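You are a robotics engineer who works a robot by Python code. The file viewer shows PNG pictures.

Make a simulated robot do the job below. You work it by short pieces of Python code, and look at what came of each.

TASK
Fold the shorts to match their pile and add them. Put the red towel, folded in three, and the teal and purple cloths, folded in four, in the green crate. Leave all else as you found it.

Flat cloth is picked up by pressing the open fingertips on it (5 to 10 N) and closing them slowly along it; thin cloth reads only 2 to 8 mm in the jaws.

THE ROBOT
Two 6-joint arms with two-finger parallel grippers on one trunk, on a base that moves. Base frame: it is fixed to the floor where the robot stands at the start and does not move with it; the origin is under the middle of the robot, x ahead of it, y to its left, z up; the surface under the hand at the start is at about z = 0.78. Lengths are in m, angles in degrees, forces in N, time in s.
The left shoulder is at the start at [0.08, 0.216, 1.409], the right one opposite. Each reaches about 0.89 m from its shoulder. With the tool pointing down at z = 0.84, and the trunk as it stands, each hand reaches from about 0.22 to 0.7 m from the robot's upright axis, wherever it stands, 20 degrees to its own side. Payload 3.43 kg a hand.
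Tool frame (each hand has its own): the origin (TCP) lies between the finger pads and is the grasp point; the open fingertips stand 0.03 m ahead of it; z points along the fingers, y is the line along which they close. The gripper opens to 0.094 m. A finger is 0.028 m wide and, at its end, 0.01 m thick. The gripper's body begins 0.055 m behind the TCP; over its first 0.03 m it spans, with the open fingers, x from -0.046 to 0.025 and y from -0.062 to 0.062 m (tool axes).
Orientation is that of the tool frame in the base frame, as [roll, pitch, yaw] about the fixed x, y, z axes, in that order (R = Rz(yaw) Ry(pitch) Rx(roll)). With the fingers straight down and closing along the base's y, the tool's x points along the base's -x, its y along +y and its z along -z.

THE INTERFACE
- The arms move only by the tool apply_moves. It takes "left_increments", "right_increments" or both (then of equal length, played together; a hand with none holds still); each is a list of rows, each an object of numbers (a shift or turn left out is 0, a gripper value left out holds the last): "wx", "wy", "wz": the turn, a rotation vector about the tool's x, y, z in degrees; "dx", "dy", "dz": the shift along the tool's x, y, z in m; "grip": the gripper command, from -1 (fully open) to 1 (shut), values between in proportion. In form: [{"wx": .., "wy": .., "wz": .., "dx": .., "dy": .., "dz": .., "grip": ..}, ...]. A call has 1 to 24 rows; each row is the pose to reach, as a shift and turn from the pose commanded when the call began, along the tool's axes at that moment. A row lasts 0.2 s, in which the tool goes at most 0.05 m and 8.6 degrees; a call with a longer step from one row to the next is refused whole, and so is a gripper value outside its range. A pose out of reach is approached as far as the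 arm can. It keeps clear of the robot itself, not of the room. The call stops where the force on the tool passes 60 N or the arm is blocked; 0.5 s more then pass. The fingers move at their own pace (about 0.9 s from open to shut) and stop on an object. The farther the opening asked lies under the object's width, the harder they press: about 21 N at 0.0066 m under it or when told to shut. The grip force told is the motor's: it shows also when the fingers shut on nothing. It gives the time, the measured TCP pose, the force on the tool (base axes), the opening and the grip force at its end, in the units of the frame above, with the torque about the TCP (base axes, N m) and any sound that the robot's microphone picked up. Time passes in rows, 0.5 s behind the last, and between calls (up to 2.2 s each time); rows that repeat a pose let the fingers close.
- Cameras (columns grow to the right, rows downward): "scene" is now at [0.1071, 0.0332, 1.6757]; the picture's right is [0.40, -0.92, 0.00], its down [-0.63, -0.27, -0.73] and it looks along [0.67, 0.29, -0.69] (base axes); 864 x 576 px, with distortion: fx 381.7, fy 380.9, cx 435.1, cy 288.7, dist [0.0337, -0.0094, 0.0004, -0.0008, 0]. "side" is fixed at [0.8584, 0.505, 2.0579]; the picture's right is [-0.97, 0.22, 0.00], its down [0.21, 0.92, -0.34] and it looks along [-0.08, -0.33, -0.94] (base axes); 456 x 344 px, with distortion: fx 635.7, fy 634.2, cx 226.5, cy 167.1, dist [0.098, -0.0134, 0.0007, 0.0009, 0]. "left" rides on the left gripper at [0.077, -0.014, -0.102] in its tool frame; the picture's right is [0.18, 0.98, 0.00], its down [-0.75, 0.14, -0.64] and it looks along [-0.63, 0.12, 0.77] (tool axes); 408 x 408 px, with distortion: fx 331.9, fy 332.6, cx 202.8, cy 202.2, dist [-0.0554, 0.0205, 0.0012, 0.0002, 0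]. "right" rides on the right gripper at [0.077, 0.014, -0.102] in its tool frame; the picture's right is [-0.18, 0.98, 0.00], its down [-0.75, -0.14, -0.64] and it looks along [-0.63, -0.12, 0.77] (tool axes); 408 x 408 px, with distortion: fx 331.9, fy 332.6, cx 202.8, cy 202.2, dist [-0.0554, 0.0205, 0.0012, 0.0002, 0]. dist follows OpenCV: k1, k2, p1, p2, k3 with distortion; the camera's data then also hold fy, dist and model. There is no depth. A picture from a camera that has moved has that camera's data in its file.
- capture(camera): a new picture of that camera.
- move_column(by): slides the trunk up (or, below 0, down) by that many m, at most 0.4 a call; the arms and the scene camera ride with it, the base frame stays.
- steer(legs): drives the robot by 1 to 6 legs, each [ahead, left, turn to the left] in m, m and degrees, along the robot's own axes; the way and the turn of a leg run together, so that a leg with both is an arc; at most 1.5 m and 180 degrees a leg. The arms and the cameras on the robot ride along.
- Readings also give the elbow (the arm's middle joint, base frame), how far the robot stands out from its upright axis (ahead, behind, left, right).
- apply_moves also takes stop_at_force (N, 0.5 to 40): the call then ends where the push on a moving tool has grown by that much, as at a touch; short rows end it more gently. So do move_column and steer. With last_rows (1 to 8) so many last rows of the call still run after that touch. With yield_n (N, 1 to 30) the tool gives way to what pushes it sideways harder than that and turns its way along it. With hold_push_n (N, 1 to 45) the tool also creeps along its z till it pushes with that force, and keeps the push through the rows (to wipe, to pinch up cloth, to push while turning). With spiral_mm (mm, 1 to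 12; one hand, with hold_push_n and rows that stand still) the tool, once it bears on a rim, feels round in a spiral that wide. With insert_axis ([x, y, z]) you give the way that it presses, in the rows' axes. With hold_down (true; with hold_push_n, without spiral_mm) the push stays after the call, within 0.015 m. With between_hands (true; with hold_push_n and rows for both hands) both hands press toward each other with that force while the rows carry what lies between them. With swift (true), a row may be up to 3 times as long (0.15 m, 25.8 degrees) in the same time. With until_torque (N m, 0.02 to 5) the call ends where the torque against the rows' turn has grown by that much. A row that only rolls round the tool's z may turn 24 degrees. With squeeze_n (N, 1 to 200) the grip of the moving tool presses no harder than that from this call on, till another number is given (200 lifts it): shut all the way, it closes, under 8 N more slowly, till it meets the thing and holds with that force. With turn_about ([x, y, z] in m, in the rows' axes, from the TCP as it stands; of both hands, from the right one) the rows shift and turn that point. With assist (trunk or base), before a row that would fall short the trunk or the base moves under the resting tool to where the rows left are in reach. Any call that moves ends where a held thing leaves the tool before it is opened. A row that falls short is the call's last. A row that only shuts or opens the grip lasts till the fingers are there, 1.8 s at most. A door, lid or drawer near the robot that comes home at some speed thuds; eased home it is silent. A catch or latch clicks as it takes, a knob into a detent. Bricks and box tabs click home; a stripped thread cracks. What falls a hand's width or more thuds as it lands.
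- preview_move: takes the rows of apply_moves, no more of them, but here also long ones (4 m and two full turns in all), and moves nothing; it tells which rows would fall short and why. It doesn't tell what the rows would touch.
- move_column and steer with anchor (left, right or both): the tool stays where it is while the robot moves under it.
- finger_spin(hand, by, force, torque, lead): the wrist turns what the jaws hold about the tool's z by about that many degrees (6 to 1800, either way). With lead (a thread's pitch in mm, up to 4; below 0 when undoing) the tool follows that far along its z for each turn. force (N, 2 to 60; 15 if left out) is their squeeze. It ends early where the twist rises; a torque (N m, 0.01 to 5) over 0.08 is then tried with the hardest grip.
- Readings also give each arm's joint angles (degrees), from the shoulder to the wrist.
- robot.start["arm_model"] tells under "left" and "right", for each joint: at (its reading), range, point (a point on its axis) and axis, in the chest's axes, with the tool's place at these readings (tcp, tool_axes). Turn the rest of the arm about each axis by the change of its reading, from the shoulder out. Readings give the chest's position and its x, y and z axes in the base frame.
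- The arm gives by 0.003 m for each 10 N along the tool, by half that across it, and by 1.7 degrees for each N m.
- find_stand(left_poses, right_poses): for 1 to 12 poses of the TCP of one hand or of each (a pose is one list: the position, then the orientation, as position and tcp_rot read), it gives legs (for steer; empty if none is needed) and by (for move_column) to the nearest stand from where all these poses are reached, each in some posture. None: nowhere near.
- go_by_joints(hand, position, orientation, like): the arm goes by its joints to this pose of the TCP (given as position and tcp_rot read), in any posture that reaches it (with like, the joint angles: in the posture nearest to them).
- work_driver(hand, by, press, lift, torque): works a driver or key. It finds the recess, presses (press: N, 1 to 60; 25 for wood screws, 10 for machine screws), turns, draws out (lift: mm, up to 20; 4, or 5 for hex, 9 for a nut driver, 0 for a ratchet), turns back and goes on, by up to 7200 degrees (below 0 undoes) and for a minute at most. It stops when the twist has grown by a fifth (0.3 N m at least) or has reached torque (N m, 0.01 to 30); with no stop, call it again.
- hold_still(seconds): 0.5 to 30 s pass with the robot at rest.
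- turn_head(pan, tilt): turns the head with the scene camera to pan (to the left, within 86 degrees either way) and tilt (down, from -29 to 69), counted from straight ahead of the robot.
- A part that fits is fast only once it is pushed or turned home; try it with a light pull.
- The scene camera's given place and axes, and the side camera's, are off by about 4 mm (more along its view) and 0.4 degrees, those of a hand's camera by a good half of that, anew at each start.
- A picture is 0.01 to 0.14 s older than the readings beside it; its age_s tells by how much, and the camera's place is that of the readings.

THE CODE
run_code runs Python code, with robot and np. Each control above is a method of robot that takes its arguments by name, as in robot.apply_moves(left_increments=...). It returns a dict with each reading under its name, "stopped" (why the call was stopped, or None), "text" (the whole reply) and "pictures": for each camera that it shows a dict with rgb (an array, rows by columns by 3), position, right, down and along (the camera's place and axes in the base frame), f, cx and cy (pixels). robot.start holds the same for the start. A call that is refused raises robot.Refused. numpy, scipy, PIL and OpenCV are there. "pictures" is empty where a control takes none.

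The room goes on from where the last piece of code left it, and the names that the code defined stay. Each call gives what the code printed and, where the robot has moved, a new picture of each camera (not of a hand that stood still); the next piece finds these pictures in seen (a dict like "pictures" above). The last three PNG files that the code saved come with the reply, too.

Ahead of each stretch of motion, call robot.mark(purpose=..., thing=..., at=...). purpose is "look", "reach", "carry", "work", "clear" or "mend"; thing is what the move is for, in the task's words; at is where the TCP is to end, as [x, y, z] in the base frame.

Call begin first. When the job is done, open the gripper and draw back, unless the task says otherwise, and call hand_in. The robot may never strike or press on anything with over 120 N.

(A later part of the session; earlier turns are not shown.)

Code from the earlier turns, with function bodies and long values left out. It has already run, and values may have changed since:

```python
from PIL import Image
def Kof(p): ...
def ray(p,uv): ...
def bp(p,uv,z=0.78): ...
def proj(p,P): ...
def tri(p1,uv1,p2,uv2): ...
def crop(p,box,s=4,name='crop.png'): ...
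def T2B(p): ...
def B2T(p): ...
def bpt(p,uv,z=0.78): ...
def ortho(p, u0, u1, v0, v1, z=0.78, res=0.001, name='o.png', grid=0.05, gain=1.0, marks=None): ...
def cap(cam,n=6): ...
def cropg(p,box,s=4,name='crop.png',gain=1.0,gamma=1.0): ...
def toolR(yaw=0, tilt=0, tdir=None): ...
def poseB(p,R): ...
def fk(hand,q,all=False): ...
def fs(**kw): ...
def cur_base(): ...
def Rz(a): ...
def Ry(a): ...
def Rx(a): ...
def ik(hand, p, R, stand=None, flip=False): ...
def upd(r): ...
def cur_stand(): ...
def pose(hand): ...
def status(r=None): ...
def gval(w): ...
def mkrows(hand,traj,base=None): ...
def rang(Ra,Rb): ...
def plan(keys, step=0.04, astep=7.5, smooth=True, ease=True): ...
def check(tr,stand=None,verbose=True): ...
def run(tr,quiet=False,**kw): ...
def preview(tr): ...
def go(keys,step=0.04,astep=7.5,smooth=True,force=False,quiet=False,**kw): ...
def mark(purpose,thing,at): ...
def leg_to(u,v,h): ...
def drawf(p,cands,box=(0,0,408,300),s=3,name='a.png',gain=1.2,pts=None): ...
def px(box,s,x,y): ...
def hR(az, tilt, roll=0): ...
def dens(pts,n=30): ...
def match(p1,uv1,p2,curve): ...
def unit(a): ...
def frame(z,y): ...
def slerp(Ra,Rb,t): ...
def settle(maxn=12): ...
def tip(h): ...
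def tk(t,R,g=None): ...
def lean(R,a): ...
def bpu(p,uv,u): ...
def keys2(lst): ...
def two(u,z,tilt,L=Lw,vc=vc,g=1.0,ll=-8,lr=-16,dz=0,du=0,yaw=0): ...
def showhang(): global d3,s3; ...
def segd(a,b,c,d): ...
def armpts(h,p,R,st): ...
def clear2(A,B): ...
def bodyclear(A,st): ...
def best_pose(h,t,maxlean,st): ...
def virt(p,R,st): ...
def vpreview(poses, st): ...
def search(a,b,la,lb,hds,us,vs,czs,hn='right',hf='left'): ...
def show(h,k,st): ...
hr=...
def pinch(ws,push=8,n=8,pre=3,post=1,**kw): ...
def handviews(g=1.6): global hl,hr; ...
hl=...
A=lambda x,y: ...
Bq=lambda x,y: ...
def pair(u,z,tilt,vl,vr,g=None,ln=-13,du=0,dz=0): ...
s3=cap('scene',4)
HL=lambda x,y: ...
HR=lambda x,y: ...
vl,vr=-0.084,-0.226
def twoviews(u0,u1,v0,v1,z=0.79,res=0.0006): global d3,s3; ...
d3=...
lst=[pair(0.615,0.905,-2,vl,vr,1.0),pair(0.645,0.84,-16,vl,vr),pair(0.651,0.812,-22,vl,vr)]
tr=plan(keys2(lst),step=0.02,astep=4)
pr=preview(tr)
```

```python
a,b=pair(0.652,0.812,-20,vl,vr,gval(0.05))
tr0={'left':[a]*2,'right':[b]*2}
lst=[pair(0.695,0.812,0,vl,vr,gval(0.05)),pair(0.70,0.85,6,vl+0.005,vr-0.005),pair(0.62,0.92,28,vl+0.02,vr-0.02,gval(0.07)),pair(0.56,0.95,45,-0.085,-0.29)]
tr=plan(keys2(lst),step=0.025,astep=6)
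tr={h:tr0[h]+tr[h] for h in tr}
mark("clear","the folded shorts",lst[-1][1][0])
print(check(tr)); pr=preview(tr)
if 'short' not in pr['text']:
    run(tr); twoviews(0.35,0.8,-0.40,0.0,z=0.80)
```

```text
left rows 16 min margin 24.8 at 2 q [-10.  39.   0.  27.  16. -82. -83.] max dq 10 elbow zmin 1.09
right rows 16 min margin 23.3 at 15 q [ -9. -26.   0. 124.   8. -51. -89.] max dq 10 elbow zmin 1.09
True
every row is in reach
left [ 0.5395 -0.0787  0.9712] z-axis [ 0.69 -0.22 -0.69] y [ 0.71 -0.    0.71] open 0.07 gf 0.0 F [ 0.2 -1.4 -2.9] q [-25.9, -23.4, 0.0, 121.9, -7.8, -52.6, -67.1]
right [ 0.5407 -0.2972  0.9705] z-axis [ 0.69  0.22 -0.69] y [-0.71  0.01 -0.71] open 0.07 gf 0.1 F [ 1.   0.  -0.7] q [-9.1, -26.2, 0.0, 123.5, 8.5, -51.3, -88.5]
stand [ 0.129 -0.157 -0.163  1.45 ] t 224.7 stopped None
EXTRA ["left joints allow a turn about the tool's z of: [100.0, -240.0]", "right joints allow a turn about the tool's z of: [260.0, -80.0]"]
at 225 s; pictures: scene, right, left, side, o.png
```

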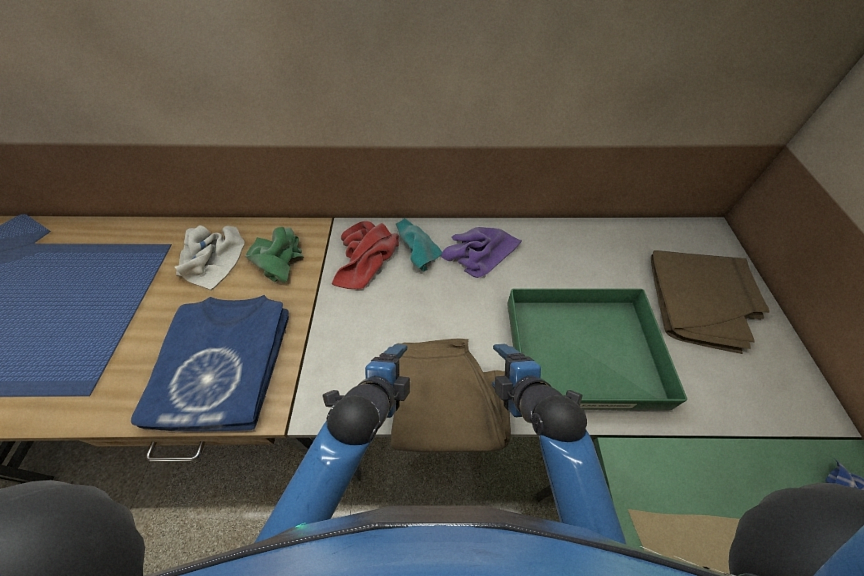

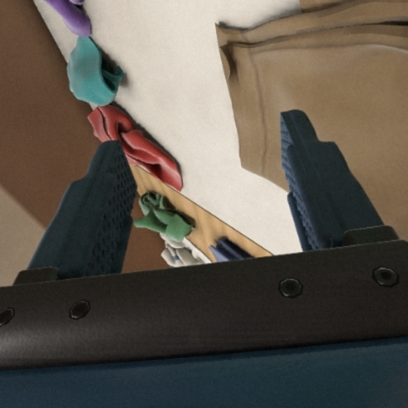

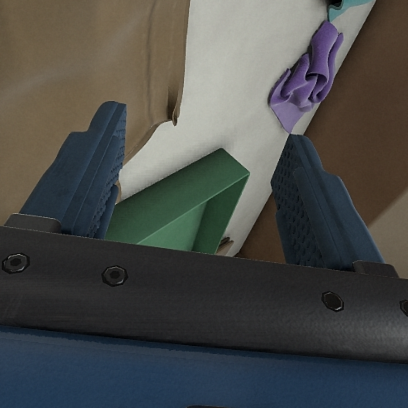

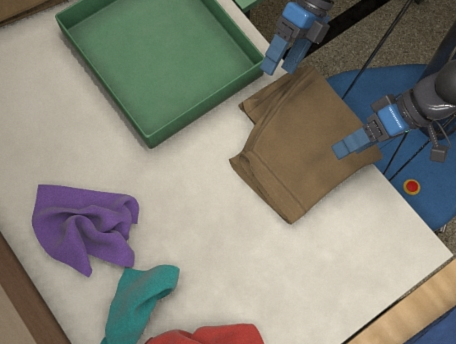

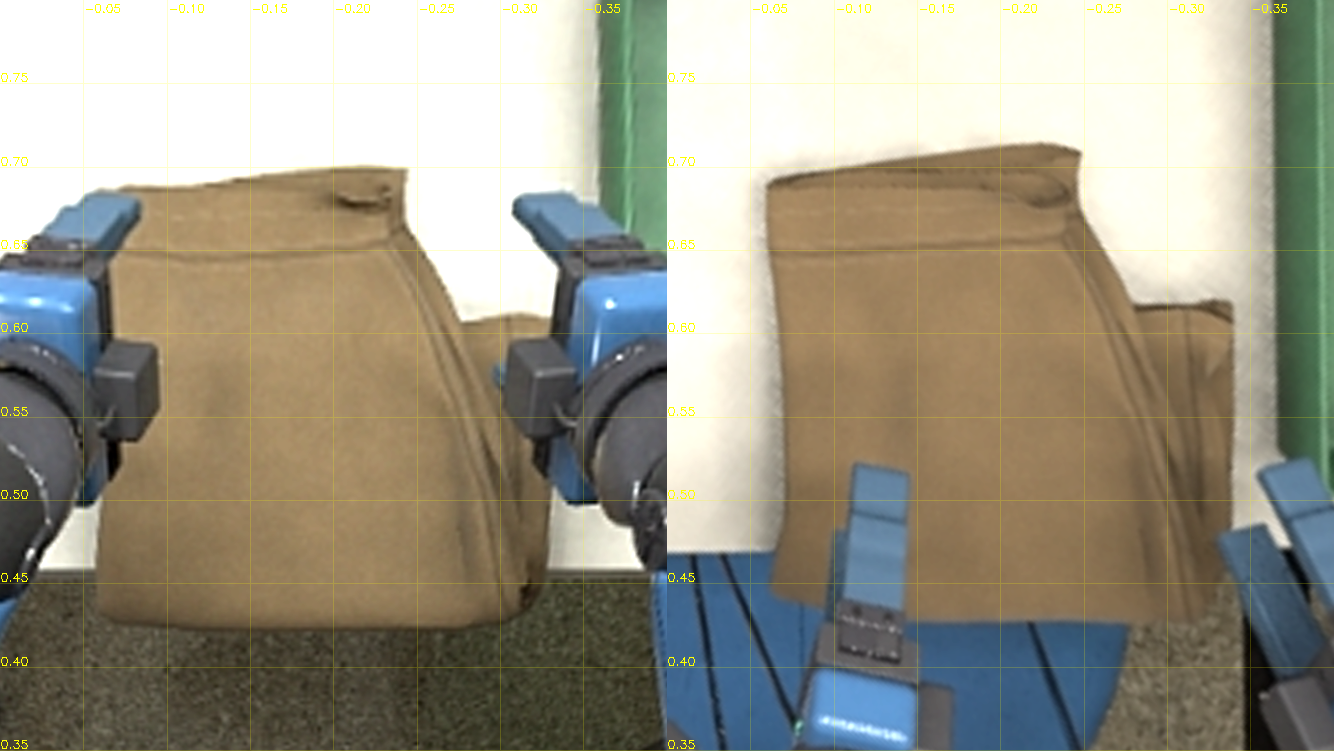

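```python
Ffar=np.array([0.994,-0.819,0]); Fnear=np.array([0.725,-0.783,0]); bb=unit(Ffar-Fnear); aa=np.array([bb[1],-bb[0],0]); AZ=np.degrees(np.arctan2(aa[1],aa[0])); print(AZ,aa)
def gR(h,tilt,yaw,az=0):  # jaws across an edge whose normal has azimuth az; tool yawed in the cloth's plane
    return Rz(az)@(lean(toolR(-90,tilt,0),yaw) if h=='left' else lean(toolR(90,tilt,0),-yaw))
print(gR('left',90,20)[:,2],gR('right',90,20)[:,2])
def pileposes(s,z,tilt,yl,yr,il=0.05,ir=0.045,g=None):
    return (tk(Ffar-il*bb+(0.03+s)*aa+[0,0,z],gR('left',tilt,yl,AZ),g),tk(Fnear+ir*bb+(0.03+s)*aa+[0,0,z],gR('right',tilt,yr,AZ),g))
def reachm(h,k,st):
    A,m,q=armpts(h,k[0],k[1],st); return 0.683-np.linalg.norm(A[2]-A[0]),m,A
res=[]
for u,v in [(0.30,-0.26),(0.28,-0.28),(0.25,-0.30),(0.31,-0.22),(0.2,-0.33)]:
  best=[]
  for hd in range(-80,-39,5):
    for cz in [1.15,1.2,1.25,1.3]:
      for yl,yr in [(10,25),(15,30),(20,35)]:
        st=(u,v,hd,cz); mm=9
        for s,z,t in [(0.19,1.04,85),(0.10,0.95,70),(0,0.83,42)]:
            a,b=pileposes(s,z,t,yl,yr); mm=min(mm,reachm('left',a,st)[0],reachm('right',b,st)[0])
        best.append((round(mm,3),st,yl,yr))
  for key in [(10,25),(15,30),(20,35)]:
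      print([max(x for x in best if x[2:]==key and x[1][3]==cz) for cz in [1.2,1.25]])
def fs2(**kw):
    r=robot.find_stand(**kw)
    if r['legs'] is None: return None
    u,v,h,cz=cur_stand()
    for a,l,t in r['legs']:
        d=Rz(h)@[a,l,0]; u+=d[0]; v+=d[1]; h+=t
    return np.round([u,v,h,cz+r['by']],3)
for s in [0.1,0.15,0.19,0.22,0.25,0.28]:
    a,b=pileposes(s,1.04,85,15,30); print(s,fs2(left_poses=[poseB(a[0],a[1])],right_poses=[poseB(b[0],b[1])]))
```

```text
-97.62254489037569 [-0.13264641 -0.99116342  0.        ]
[ 9.39692621e-01  3.42020143e-01 -2.84597404e-16] [ 9.39692621e-01  3.42020143e-01 -1.32709949e-16]
[(np.float64(0.006), (0.3, -0.26, -70, 1.2), 10, 25), (np.float64(-0.006), (0.3, -0.26, -70, 1.25), 10, 25)]
[(np.float64(0.017), (0.3, -0.26, -70, 1.2), 15, 30), (np.float64(0.005), (0.3, -0.26, -70, 1.25), 15, 30)]
[(np.float64(0.027), (0.3, -0.26, -70, 1.2), 20, 35), (np.float64(0.014), (0.3, -0.26, -70, 1.25), 20, 35)]
[(np.float64(0.003), (0.28, -0.28, -65, 1.2), 10, 25), (np.float64(-0.009), (0.28, -0.28, -65, 1.25), 10, 25)]
[(np.float64(0.013), (0.28, -0.28, -65, 1.2), 15, 30), (np.float64(0.001), (0.28, -0.28, -65, 1.25), 15, 30)]
[(np.float64(0.023), (0.28, -0.28, -70, 1.2), 20, 35), (np.float64(0.01), (0.28, -0.28, -70, 1.25), 20, 35)]
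[(np.float64(0.0), (0.25, -0.3, -65, 1.2), 10, 25), (np.float64(-0.012), (0.25, -0.3, -65, 1.25), 10, 25)]
[(np.float64(0.011), (0.25, -0.3, -65, 1.2), 15, 30), (np.float64(-0.001), (0.25, -0.3, -65, 1.25), 15, 30)]
[(np.float64(0.02), (0.25, -0.3, -65, 1.2), 20, 35), (np.float64(0.008), (0.25, -0.3, -65, 1.25), 20, 35)]
[(np.float64(-0.012), (0.31, -0.22, -70, 1.2), 10, 25), (np.float64(-0.024), (0.31, -0.22, -70, 1.25), 10, 25)]
[(np.float64(-0.003), (0.31, -0.22, -70, 1.2), 15, 30), (np.float64(-0.015), (0.31, -0.22, -70, 1.25), 15, 30)]
[(np.float64(0.003), (0.31, -0.22, -70, 1.2), 20, 35), (np.float64(-0.009), (0.31, -0.22, -70, 1.25), 20, 35)]
[(np.float64(-0.027), (0.2, -0.33, -60, 1.2), 10, 25), (np.float64(-0.038), (0.2, -0.33, -60, 1.25), 10, 25)]
[(np.float64(-0.013), (0.2, -0.33, -65, 1.2), 15, 30), (np.float64(-0.024), (0.2, -0.33, -65, 1.25), 15, 30)]
[(np.float64(-0.0), (0.2, -0.33, -65, 1.2), 20, 35), (np.float64(-0.012), (0.2, -0.33, -65, 1.25), 20, 35)]
0.1 None
0.15 None
0.19 None
0.22 None
0.25 None
0.28 None
at 225 s; pictures: scene, side
```

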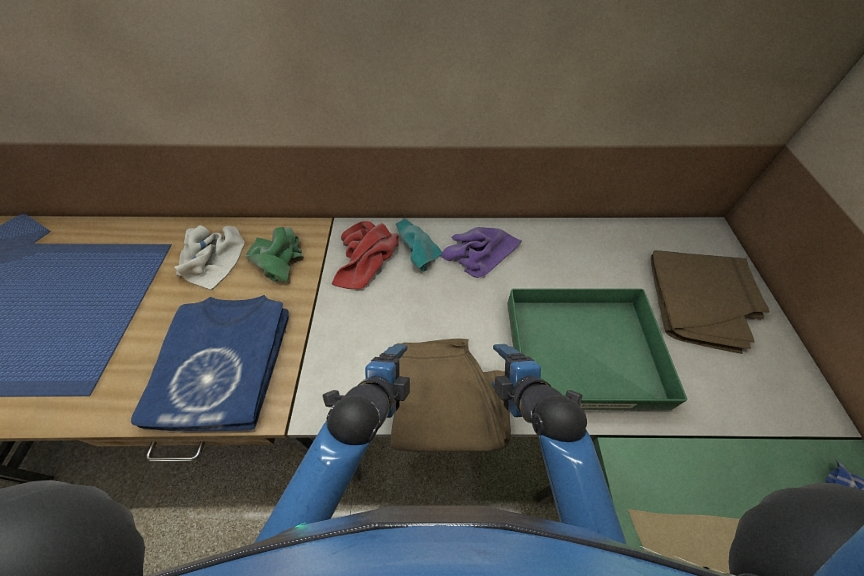

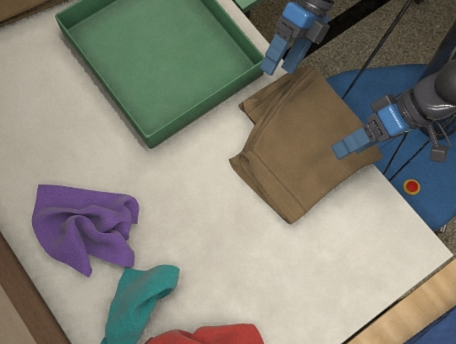

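```python
seen_st=set()
for hand in ['right','left']:
  for az in [-20,-45,-70]:
    for d in [1.15,1.2,1.25,1.3,1.35]:
        p=np.array([0.129,-0.157,1.2])+d*np.array([np.cos(np.radians(az)),np.sin(np.radians(az)),0])
        print(hand,az,d,fs2(**{hand+'_poses':[poseB(p,toolR(az,88))]}))
for s in [0.0,0.05,0.1,0.19]:
    a,b=pileposes(s,1.04,85,15,30); print(s,fs2(left_poses=[poseB(a[0],a[1])]),fs2(right_poses=[poseB(b[0],b[1])]),fs2(left_poses=[poseB(a[0],a[1])],right_poses=[poseB(b[0],b[1])]))
```

```text
right -20 1.15 [ 0.279 -0.233 29.837  1.25 ]
right -20 1.2 [ 0.279 -0.233 29.837  1.25 ]
right -20 1.25 None
right -20 1.3 None
right -20 1.35 None
right -45 1.15 [ 0.279 -0.233 14.837  1.25 ]
right -45 1.2 [ 0.279 -0.233 14.837  1.25 ]
right -45 1.25 None
right -45 1.3 None
right -45 1.35 None
right -70 1.15 [ 0.129 -0.382 -0.163  1.35 ]
right -70 1.2 [ 0.129 -0.382 -0.163  1.25 ]
right -70 1.25 [ 0.129 -0.382 -0.163  1.25 ]
right -70 1.3 None
right -70 1.35 None
left -20 1.15 [  0.279  -0.233 -90.163   1.25 ]
left -20 1.2 [  0.279  -0.233 -90.163   1.25 ]
left -20 1.25 None
left -20 1.3 None
left -20 1.35 None
left -45 1.15 [  0.204  -0.307 -90.163   1.25 ]
left -45 1.2 [  0.204  -0.307 -90.163   1.25 ]
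left -45 1.25 None
left -45 1.3 None
left -45 1.35 None
left -70 1.15 [ 5.4000e-02 -3.8200e-01 -9.0163e+01  1.2500e+00]
left -70 1.2 None
left -70 1.25 None
left -70 1.3 None
left -70 1.35 None
0.0 [  0.279  -0.233 -90.163   1.25 ] [ 0.204 -0.157 -0.163  1.35 ] [  0.279  -0.233 -60.163   1.05 ]
0.05 [  0.279  -0.233 -90.163   1.15 ] [ 0.129 -0.157 -0.163  1.15 ] [  0.279  -0.233 -60.163   1.05 ]
0.1 [  0.279  -0.233 -90.163   1.05 ] [ 0.204 -0.232 -0.163  1.35 ] None
0.19 None [ 0.204 -0.232 -0.163  1.25 ] None
at 225 s; pictures: scene, side
```

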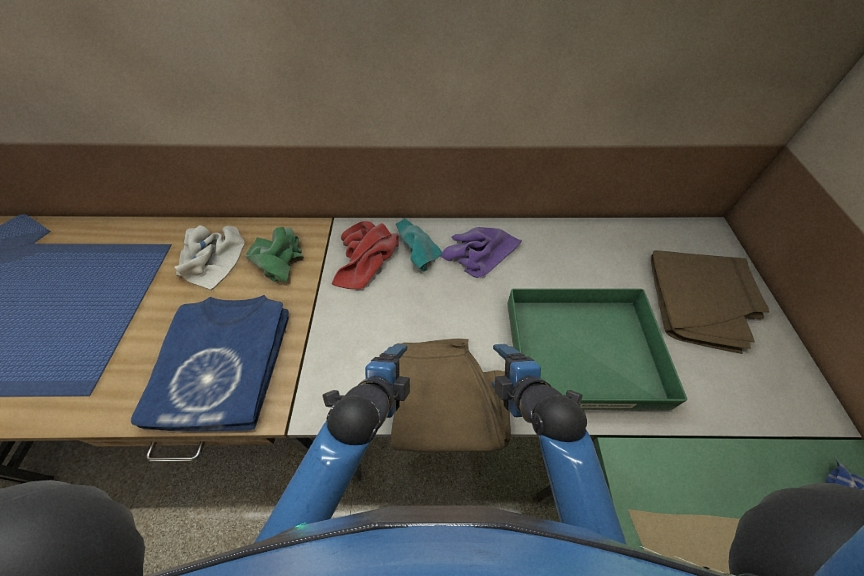

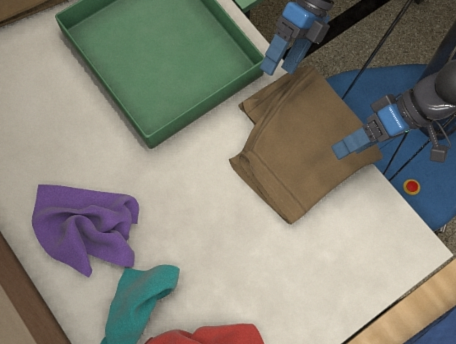

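```python
YL,YR=18,32; vl,vr=-0.105,-0.278
def pairG(u,z,tilt,g=None,back=0,vl=vl,vr=vr):
    RL=gR('left',tilt,YL); RR=gR('right',tilt,YR)
    hl_=unit(RL[:,2]*[1,1,0]); hr_=unit(RR[:,2]*[1,1,0])
    return tk(np.array([u,vl,z])-back*hl_,RL,g),tk(np.array([u,vr,z])-back*hr_,RR,g)
S3=(-0.055,-0.20,0,1.33)
for k in [pairG(0.452,0.79,68,back=0.085),pairG(0.452,0.79,68)]: print(show('left',k[0],S3),show('right',k[1],S3))
mark("reach","fold edge of the folded shorts",pairG(0.452,0.79,68)[1][0])
r=upd(robot.steer(legs=[leg_to(*S3[:3])]))
r=upd(robot.move_column(by=float(S3[3]-cur_stand()[3])))
tr=plan(keys2([pairG(0.452,0.785,68,gval(0.08),back=0.085)]),step=0.03,astep=7)
print(check(tr)); pr=preview(tr)
if 'short' not in pr['text']:
    run(tr); handviews(1.8)
```

```text
left q[-58. -13.   0.  92. -71. -74.  -2.] m41 right q[  11.  -25.    0.  100.   79.  -43. -171.] m1
left q[-41.  -8.   0.  88. -72. -59.  -8.] m56 right q[  -3.  -15.    0.   93.   75.  -30. -161.] m11
left rows 6 min margin 26.9 at 0 q [-30. -24.   0. 120. -17. -51. -58.] max dq 18 elbow zmin 0.97
right rows 6 min margin -0.5 at 5 q [  11.  -25.    0.   98.   80.  -43. -172.] max dq 20 elbow zmin 0.99
False
every row is in reach
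left [ 0.3456 -0.1423  0.7957] z-axis [ 0.88  0.31 -0.36] y [ 0.38 -0.    0.93] open 0.0801 gf 0.1 F [ 0.4 -3.6 -1.6] q [-57.4, -12.4, 0.0, 91.0, -71.3, -73.8, -0.9]
right [ 0.3579 -0.3416  0.794 ] z-axis [ 0.79  0.53 -0.32] y [-0.38  0.   -0.93] open 0.0801 gf 0.1 F [ 2.3  0.6 -0.5] q [11.1, -24.6, 0.0, 98.1, 80.5, -42.8, -172.5]
stand [-0.056 -0.2   -0.081  1.33 ] t 230.5 stopped None
EXTRA ["left joints allow a turn about the tool's z of: [170.0, -170.0]", "right joints allow a turn about the tool's z of: [340.0, 0.0]"]
at 230 s; pictures: scene, right, left, side, h.png
```

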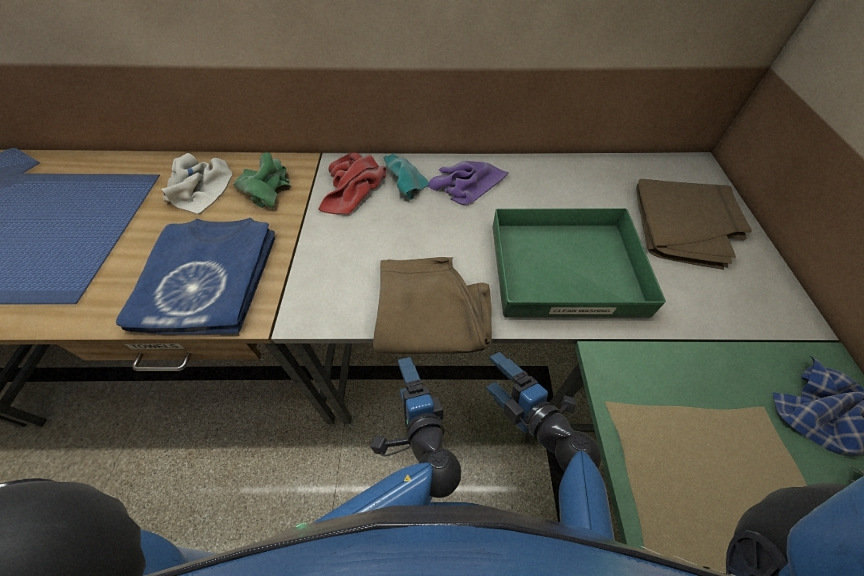

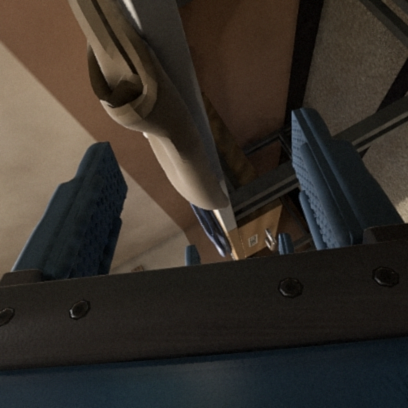

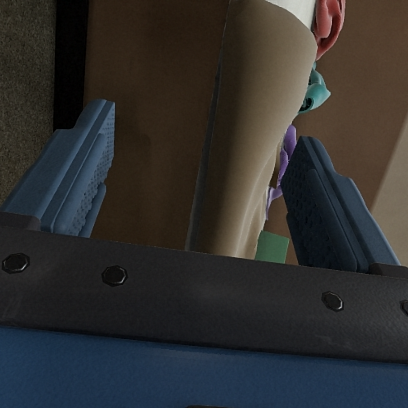

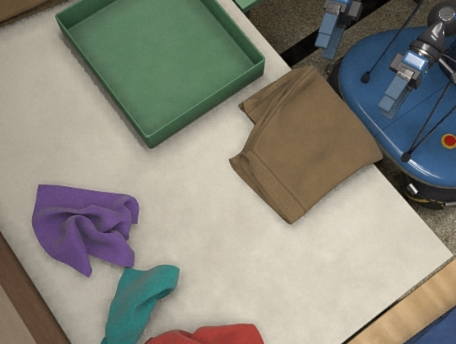

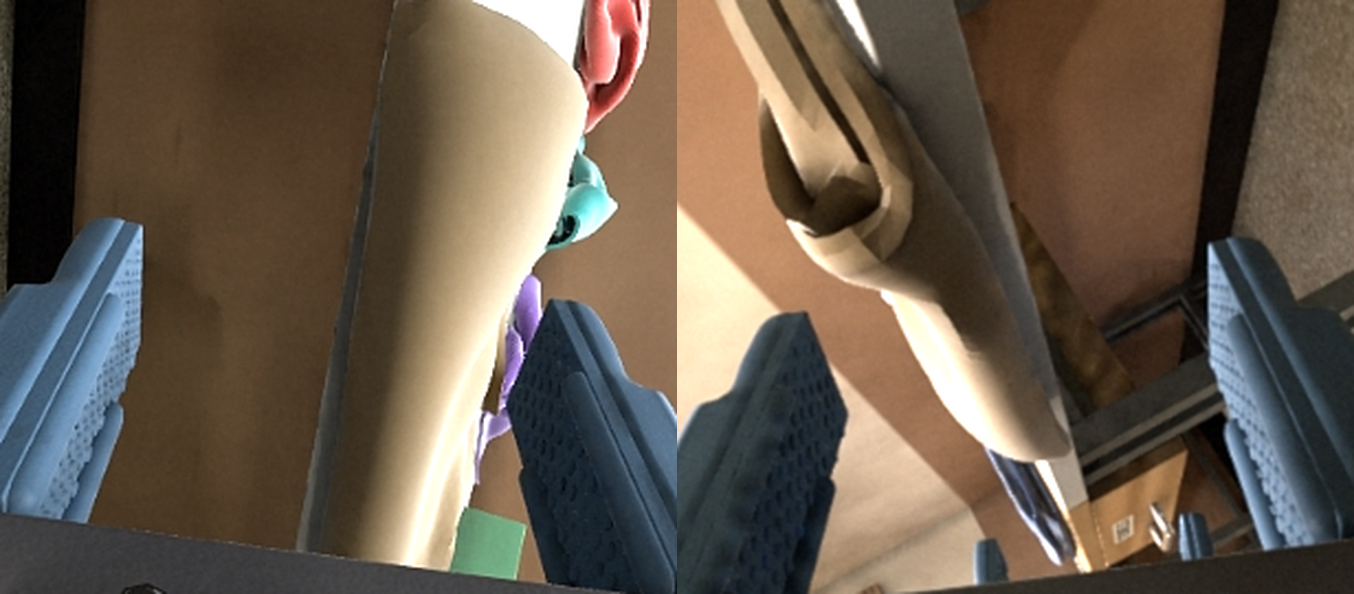

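```python
for q in [(395,10),(375,150),(355,400),(350,540),(585,100),(560,200),(520,290),(480,400),(450,560)]: print('L',q,bpu(hl,HL(*q),0.445).round(3))
for q in [(790,222),(760,110),(880,190),(915,190),(900,100),(940,215),(1000,310),(1065,440),(885,290),(930,385),(985,445)]: print('R',q,bpu(hr,HR(*q),0.44).round(3))
S4=(0.295,-0.265,-68,1.22)
for s,z,t in [(0.05,1.13,88),(0.19,1.12,90),(0.19,1.04,88),(0.10,0.95,70),(0.04,0.88,55),(0,0.835,45)]:
    a,b=pileposes(s,z,t,YL,YR,il=0.043,ir=0.047); ra=reachm('left',a,S4); rb=reachm('right',b,S4)
    print(s,z,show('left',a,S4),round(ra[0],3),ra[2][1].round(2),'|',show('right',b,S4),round(rb[0],3),rb[2][1].round(2))
for u,z,t in [(0.452,0.79,68),(0.47,0.88,70),(0.55,1.0,75),(0.62,1.1,80)]:
    a,b=pairG(u,z,t); print(show('left',a,cur_stand()),show('right',b,cur_stand()))
```

```text
L (395, 10) [ 0.445 -0.06   0.764]
L (375, 150) [ 0.445 -0.096  0.766]
L (355, 400) [ 0.445 -0.171  0.774]
L (350, 540) [ 0.445 -0.22   0.782]
L (585, 100) [ 0.445 -0.075  0.82 ]
L (560, 200) [ 0.445 -0.1    0.82 ]
L (520, 290) [ 0.445 -0.126  0.816]
L (480, 400) [ 0.445 -0.161  0.812]
L (450, 560) [ 0.445 -0.216  0.816]
R (790, 222) [ 0.44  -0.317  0.819]
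R (760, 110) [ 0.44  -0.35   0.809]
R (880, 190) [ 0.44  -0.312  0.795]
R (915, 190) [ 0.44  -0.306  0.787]
R (900, 100) [ 0.44  -0.334  0.782]
R (940, 215) [ 0.44  -0.292  0.784]
R (1000, 310) [ 0.44  -0.229  0.777]
R (1065, 440) [ 0.44  -0.064  0.768]
R (885, 290) [ 0.44  -0.273  0.808]
R (930, 385) [ 0.44  -0.205  0.813]
R (985, 445) [ 0.44  -0.119  0.808]
0.05 1.13 left q[  21.   43.    0.   84.   45.  -49. -126.] m46 0.127 [ 0.71 -0.46  0.98] | right q[-44.  48.   0.  72. -59. -51. -41.] m63 0.089 [ 0.4  -0.54  1.01]
0.19 1.12 left q[  11.   60.    0.   46.   58.  -27. -144.] m28 0.028 [ 0.71 -0.54  1.07] | right q[-32.  58.   0.  50. -62. -34. -32.] m48 0.035 [ 0.39 -0.61  1.06]
0.19 1.04 left q[  11.   59.    0.   35.   76.  -24. -166.] m6 0.013 [ 0.7  -0.53  1.06] | right q[-32.  56.   0.  41. -76. -31. -15.] m39 0.019 [ 0.39 -0.61  1.05]
0.1 0.95 left q[  16.   43.    0.   61.   39.  -43. -136.] m36 0.06 [ 0.69 -0.47  0.98] | right q[-39.  47.   0.  54. -52. -44. -25.] m52 0.042 [ 0.38 -0.56  1.  ]
0.04 0.88 left q[  18.   38.    0.   67.   27.  -55. -134.] m38 0.076 [ 0.69 -0.45  0.96] | right q[-42.  43.   0.  55. -40. -50. -23.] m53 0.046 [ 0.37 -0.54  0.98]
0 0.835 left q[  20.   36.    0.   69.   21.  -61. -134.] m38 0.079 [ 0.69 -0.44  0.95] | right q[-44.  42.   0.  55. -32. -53. -21.] m53 0.044 [ 0.37 -0.53  0.98]
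left q[-41.  -8.   0.  88. -72. -59.  -8.] m56 right q[  -3.  -15.    0.   92.   75.  -30. -161.] m11
left q[-39.  -8.   0. 103. -66. -62. -23.] m44 right q[  -3.  -15.    0.  108.   56.  -36. -139.] m33
left q[-32.   3.   0. 109. -58. -62. -41.] m38 right q[  -2.   -2.    0.  114.   44.  -46. -123.] m33
left q[-27.  16.   0. 107. -53. -61. -50.] m40 right q[  -2.   13.    0.  111.   40.  -52. -117.] m36
at 230 s; pictures: none, as the robot has not moved
```

```python
def pairG2(ul,ur,zl,zr,tilt,g=None,back=0):
    return pairG(ul,zl,tilt,g,back)[0],pairG(ur,zr,tilt,g,back)[1]
tr=plan(keys2([pairG2(0.456,0.453,0.792,0.796,68,gval(0.08),back=0.04),pairG2(0.456,0.453,0.792,0.796,68)]),step=0.018,astep=5)
for dz,w in [(0,0.055),(0.001,0.03),(0.002,0),(0.002,0)]:
    a,b=pairG2(0.456,0.453,0.792+dz,0.796+dz,68,gval(w)); tr['left'].append(a); tr['right'].append(b)
print(check(tr)); pr=preview(tr)
if 'short' not in pr['text']:
    run(tr); handviews(1.8); twoviews(0.35,0.8,-0.40,0.0,z=0.80)
```

```text
left rows 9 min margin 43.5 at 0 q [-55. -12.   0.  91. -71. -72.  -2.] max dq 4 elbow zmin 0.97
right rows 9 min margin 1.9 at 0 q [   9.  -24.    0.   98.   79.  -41. -170.] max dq 4 elbow zmin 0.97
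True
every row is in reach
left [ 0.4287 -0.114   0.8041] z-axis [ 0.88  0.31 -0.36] y [0.38 0.   0.93] open 0.0166 gf 20.5 F [ 1.  -5.  -1.3] q [-40.6, -7.7, 0.0, 88.3, -71.1, -58.7, -8.7]
right [ 0.4286 -0.2935  0.8074] z-axis [ 0.78  0.53 -0.32] y [-0.38 -0.   -0.93] open 0.0101 gf 19.5 F [ 1.1  2.6 -2.8] q [-3.2, -15.3, 0.0, 94.2, 71.8, -30.9, -158.0]
stand [-0.056 -0.2   -0.081  1.33 ] t 235.1 stopped None
EXTRA ["left joints allow a turn about the tool's z of: [160.0, -180.0]", "right joints allow a turn about the tool's z of: [330.0, -10.0]"]
at 235 s; pictures: scene, right, left, side, h.png, o.png
```

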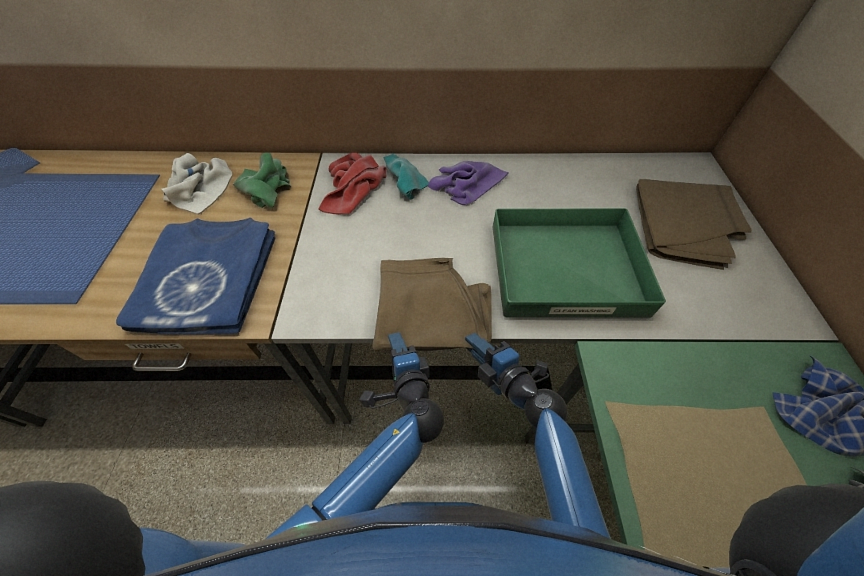

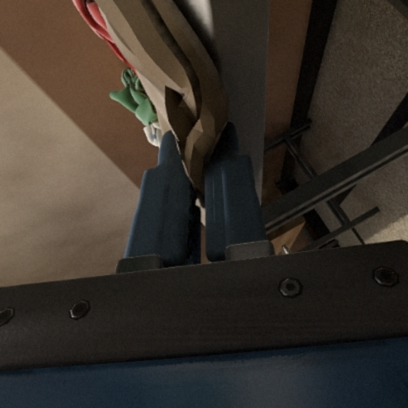

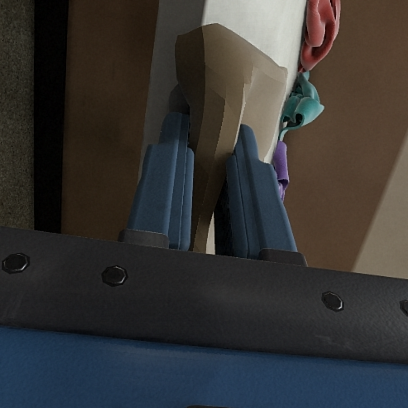

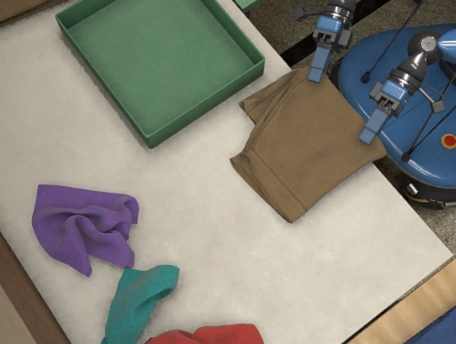

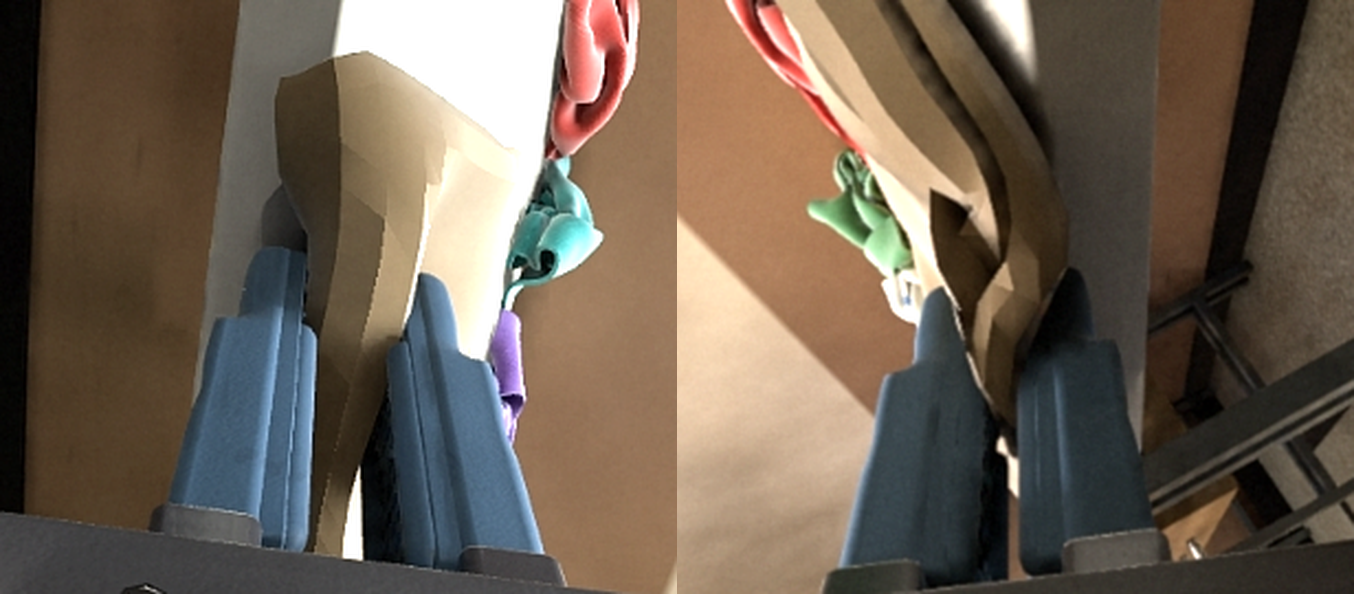

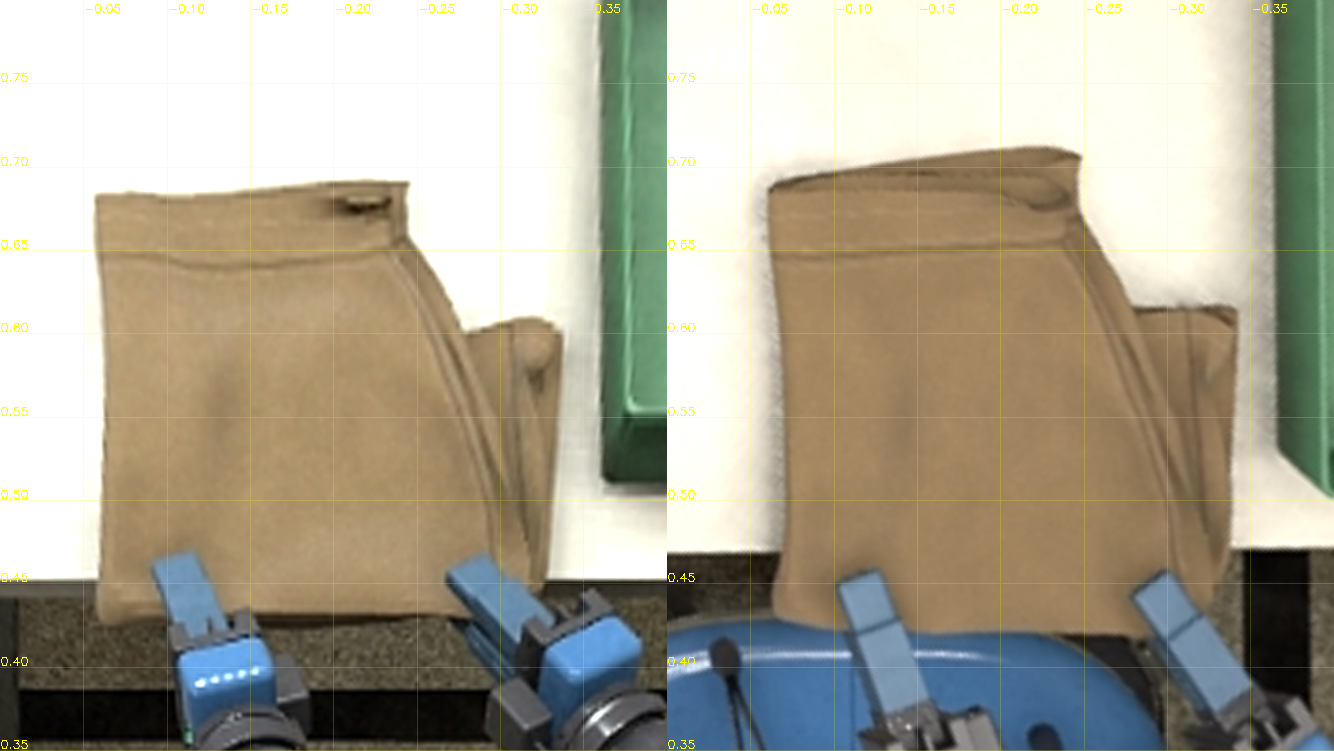

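```python
hr=cap('right',8); cropg(hr,(90,0,290,240),5,'a.png',gain=2.6,gamma=0.85)
```

```text
at 235 s; pictures: a.png
```

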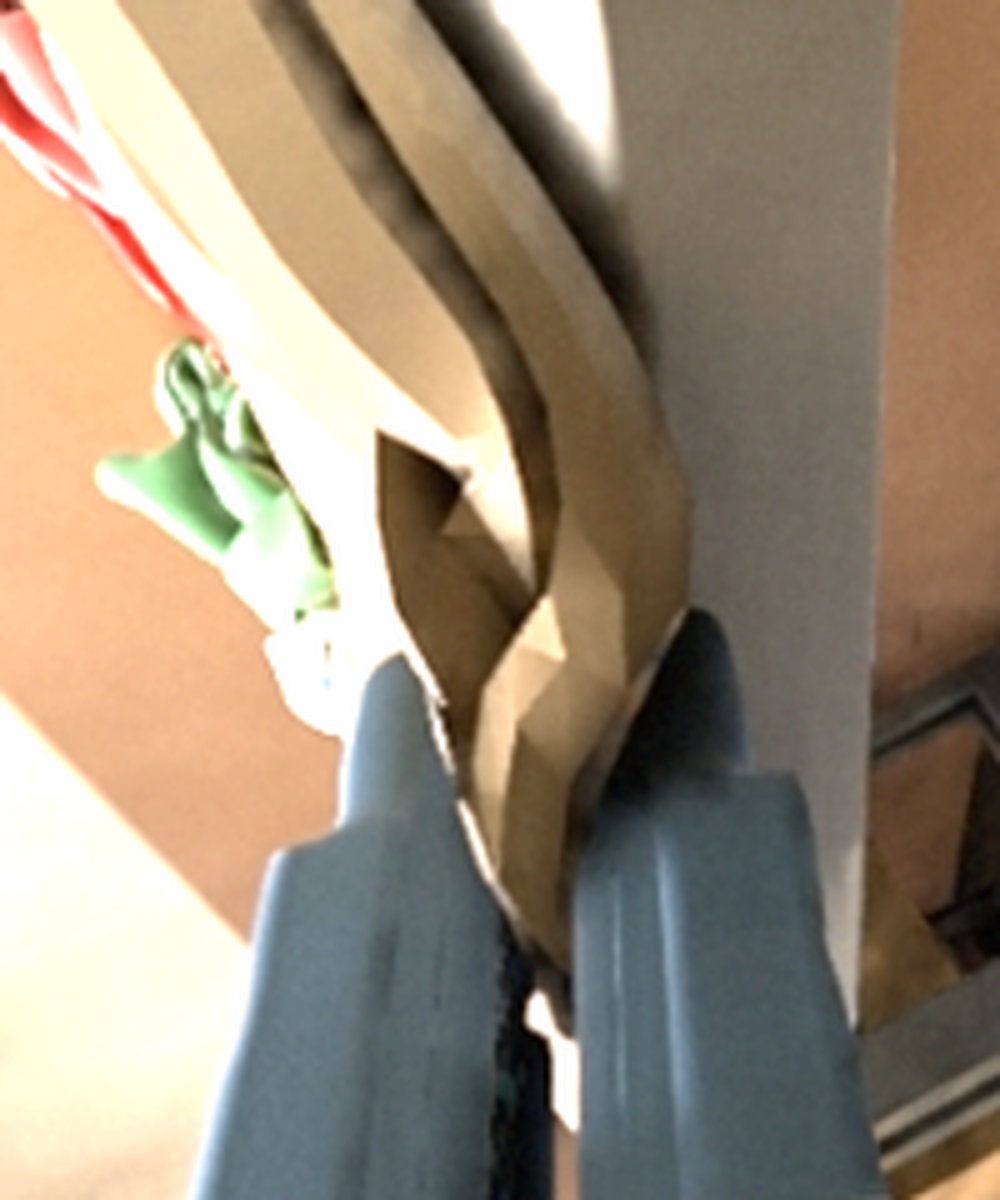

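```python
mark("mend","fold edge of the folded shorts: grip deeper",pairG(0.453,0.797,68)[1][0])
seq=[(0.447,0.444,0.797,1.0),(0.437,0.434,0.797,1.0),(0.437,0.434,0.797,1.0),(0.437,0.434,0.794,gval(0.06)),(0.437,0.434,0.792,gval(0.06)),(0.437,0.434,0.792,gval(0.06)),(0.437,0.445,0.792,gval(0.06)),(0.437,0.454,0.793,gval(0.06)),(0.437,0.454,0.795,gval(0.06)),(0.437,0.454,0.797,1.0),(0.437,0.454,0.797,1.0)]
tr={'left':[],'right':[]}
for ul,ur,zr,g in seq:
    a,b=pairG2(ul,ur,0.794,zr,68); tr['left'].append((a[0],a[1],1.0)); tr['right'].append((b[0]+[0,0.003,0],b[1],g))
print(check(tr)); pr=preview(tr)
if 'short' not in pr['text']:
    run(tr); hr=cap('right',4); cropg(hr,(90,0,290,240),4,'a.png',gain=2.2,gamma=0.85); twoviews(0.35,0.8,-0.40,0.0,z=0.80)
```

```text
left rows 11 min margin 54.0 at 1 q [-43. -10.   0.  90. -71. -61.  -8.] max dq 1 elbow zmin 0.97
right rows 11 min margin 10.7 at 4 q [  -4.  -18.    0.   95.   75.  -29. -161.] max dq 2 elbow zmin 0.97
True
every row is in reach
left [ 0.4106 -0.1146  0.8052] z-axis [ 0.88  0.31 -0.36] y [0.38 0.   0.93] open 0.0166 gf 20.2 F [ 0.7 -3.3 -0.8] q [-43.1, -9.8, 0.0, 90.5, -71.1, -61.1, -7.9]
right [ 0.4306 -0.2918  0.8063] z-axis [ 0.78  0.53 -0.31] y [-0.37  0.   -0.93] open 0.0139 gf 20.3 F [ 1.8  2.4 -2. ] q [-3.4, -14.9, 0.0, 93.4, 73.4, -30.6, -159.3]
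stand [-0.056 -0.2   -0.081  1.33 ] t 238.4 stopped None
EXTRA ["left joints allow a turn about the tool's z of: [160.0, -180.0]", "right joints allow a turn about the tool's z of: [330.0, -10.0]"]
at 239 s; pictures: scene, right, left, side, a.png, o.png
```

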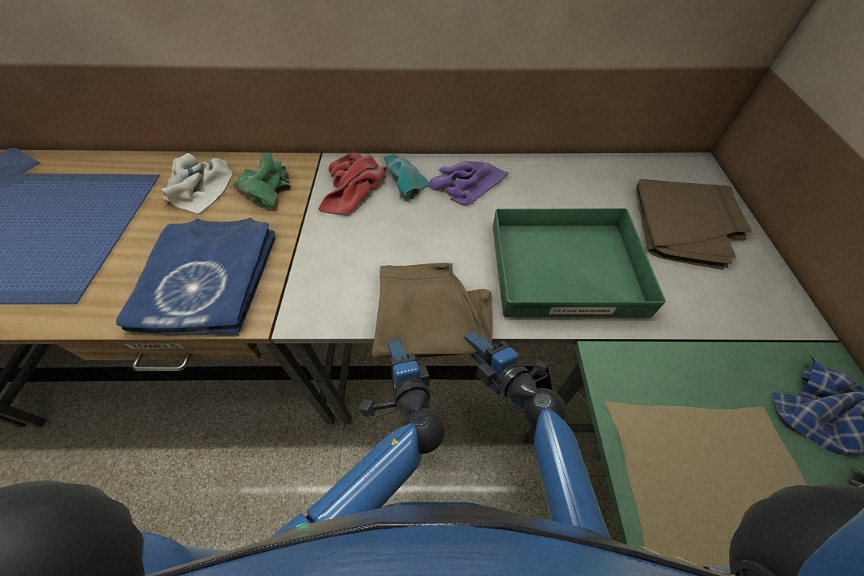

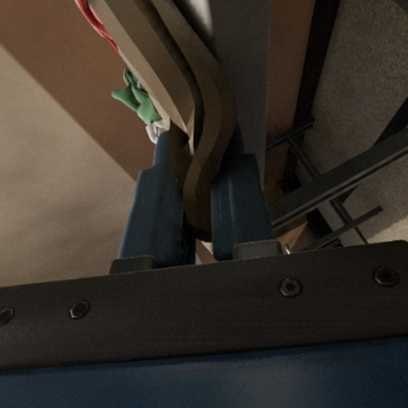

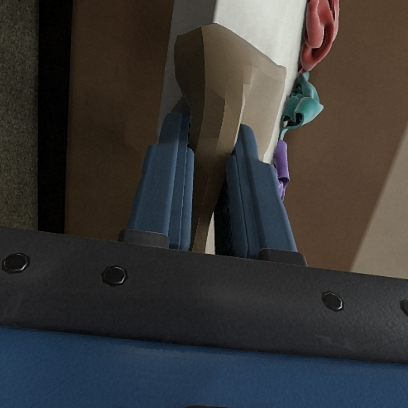

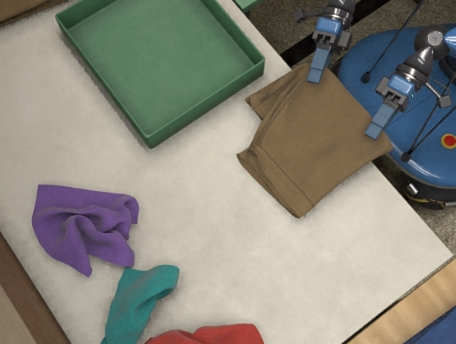

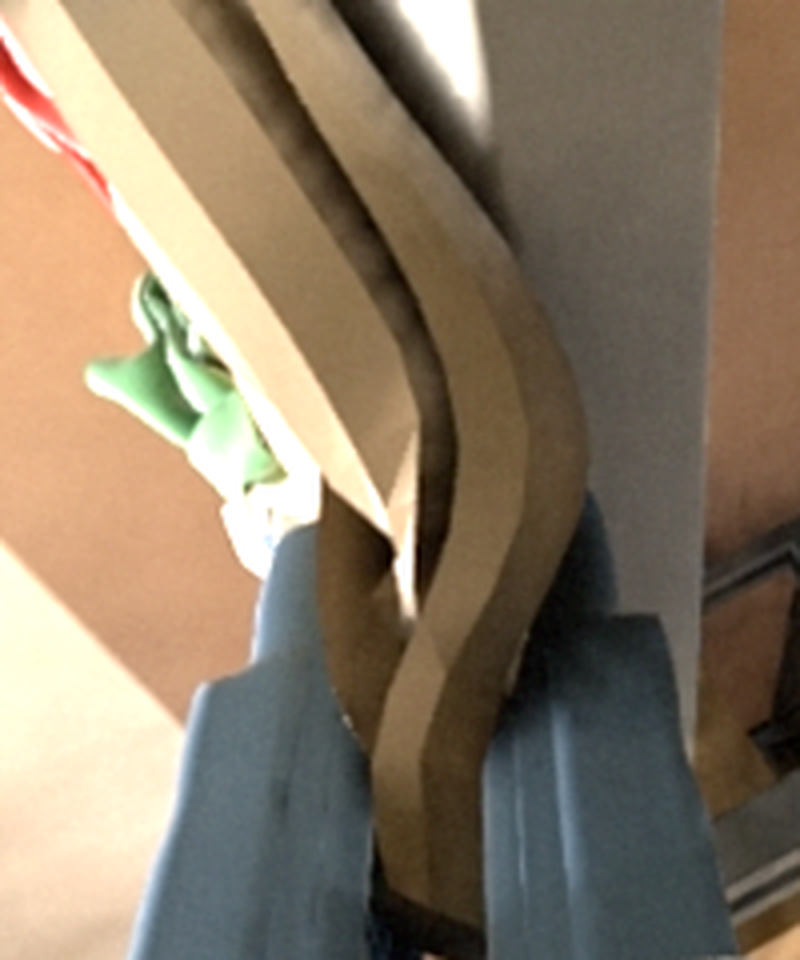

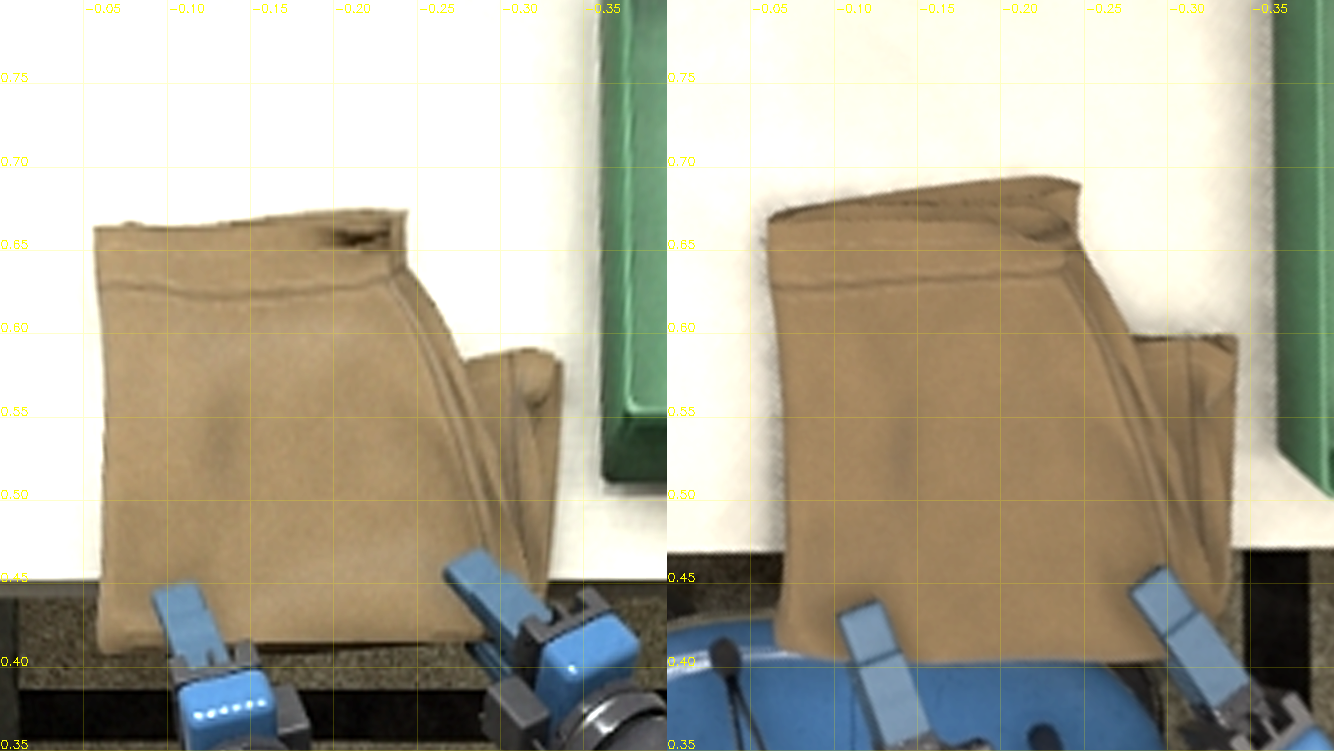

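```python
cropg(d3,(325,30,456,230),5,'b.png',gain=1.6)
G0={h:pose(h) for h in ['left','right']}; C0=np.array([0.443,-0.19,0.795]); AZ0=1.0
def pk(C,az,tilt,g=None):
    M=Rz(az)@Ry(-(tilt-68))@Rz(-AZ0)
    return tuple((np.array(C)+M@(G0[h][0]-C0),M@G0[h][1],g) for h in ['left','right'])
Cp=Ffar-0.126*bb+0.035*aa
S4=(0.295,-0.265,-68,1.22)
s=cur_stand(); Cc=np.array([s[0],s[1],0])+Rz(s[2])@[0.62,0.16,1.17]
lst=[pk([0.455,-0.19,0.85],1,68,1.0),pk([0.50,-0.18,0.96],0,74),pk([0.56,-0.14,1.08],-8,82),pk(Cc,-29,88)]
mark("carry","the folded shorts, to their pile",pk(Cp+[0,0,0.83],AZ,45)[1][0])
tr=plan(keys2(lst),step=0.028,astep=6)
print(check(tr)); pr=preview(tr)
if 'short' not in pr['text']:
    run(tr); cap('side',5); handviews(1.8); s3=cap('scene',4); d3=cap('side',4)
    cropg(d3,(256,100,456,344),4,'a.png',gain=1.4)
```

```text
left rows 17 min margin 21.4 at 14 q [   2.    7.    0.  126.   11.  -46. -100.] max dq 14 elbow zmin 0.97
right rows 17 min margin 17.9 at 0 q [  -3.  -15.    0.   97.   69.  -32. -154.] max dq 14 elbow zmin 0.97
True
every row is in reach
left [0.5707 0.0411 1.1696] z-axis [ 0.98 -0.2  -0.03] y [ 0.02 -0.02  1.  ] open 0.0157 gf 18.8 F [ 1.1 -4.1 -2.2] q [11.1, 10.0, 0.0, 124.4, 30.2, -50.2, -112.1]
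right [ 0.4999 -0.1204  1.1753] z-axis [ 1.    0.04 -0.02] y [-0.02  0.02 -1.  ] open 0.0135 gf 20.2 F [ 5.5  1.9 -3.9] q [-46.8, 16.2, 0.0, 116.3, -54.7, -59.1, -51.7]
stand [-0.056 -0.201 -0.081  1.33 ] t 242.6 stopped None
EXTRA ["left joints allow a turn about the tool's z of: [60.0, -280.0]", "right joints allow a turn about the tool's z of: [220.0, -120.0]"]
at 246 s; pictures: scene, right, left, side, b.png, h.png, a.png
```

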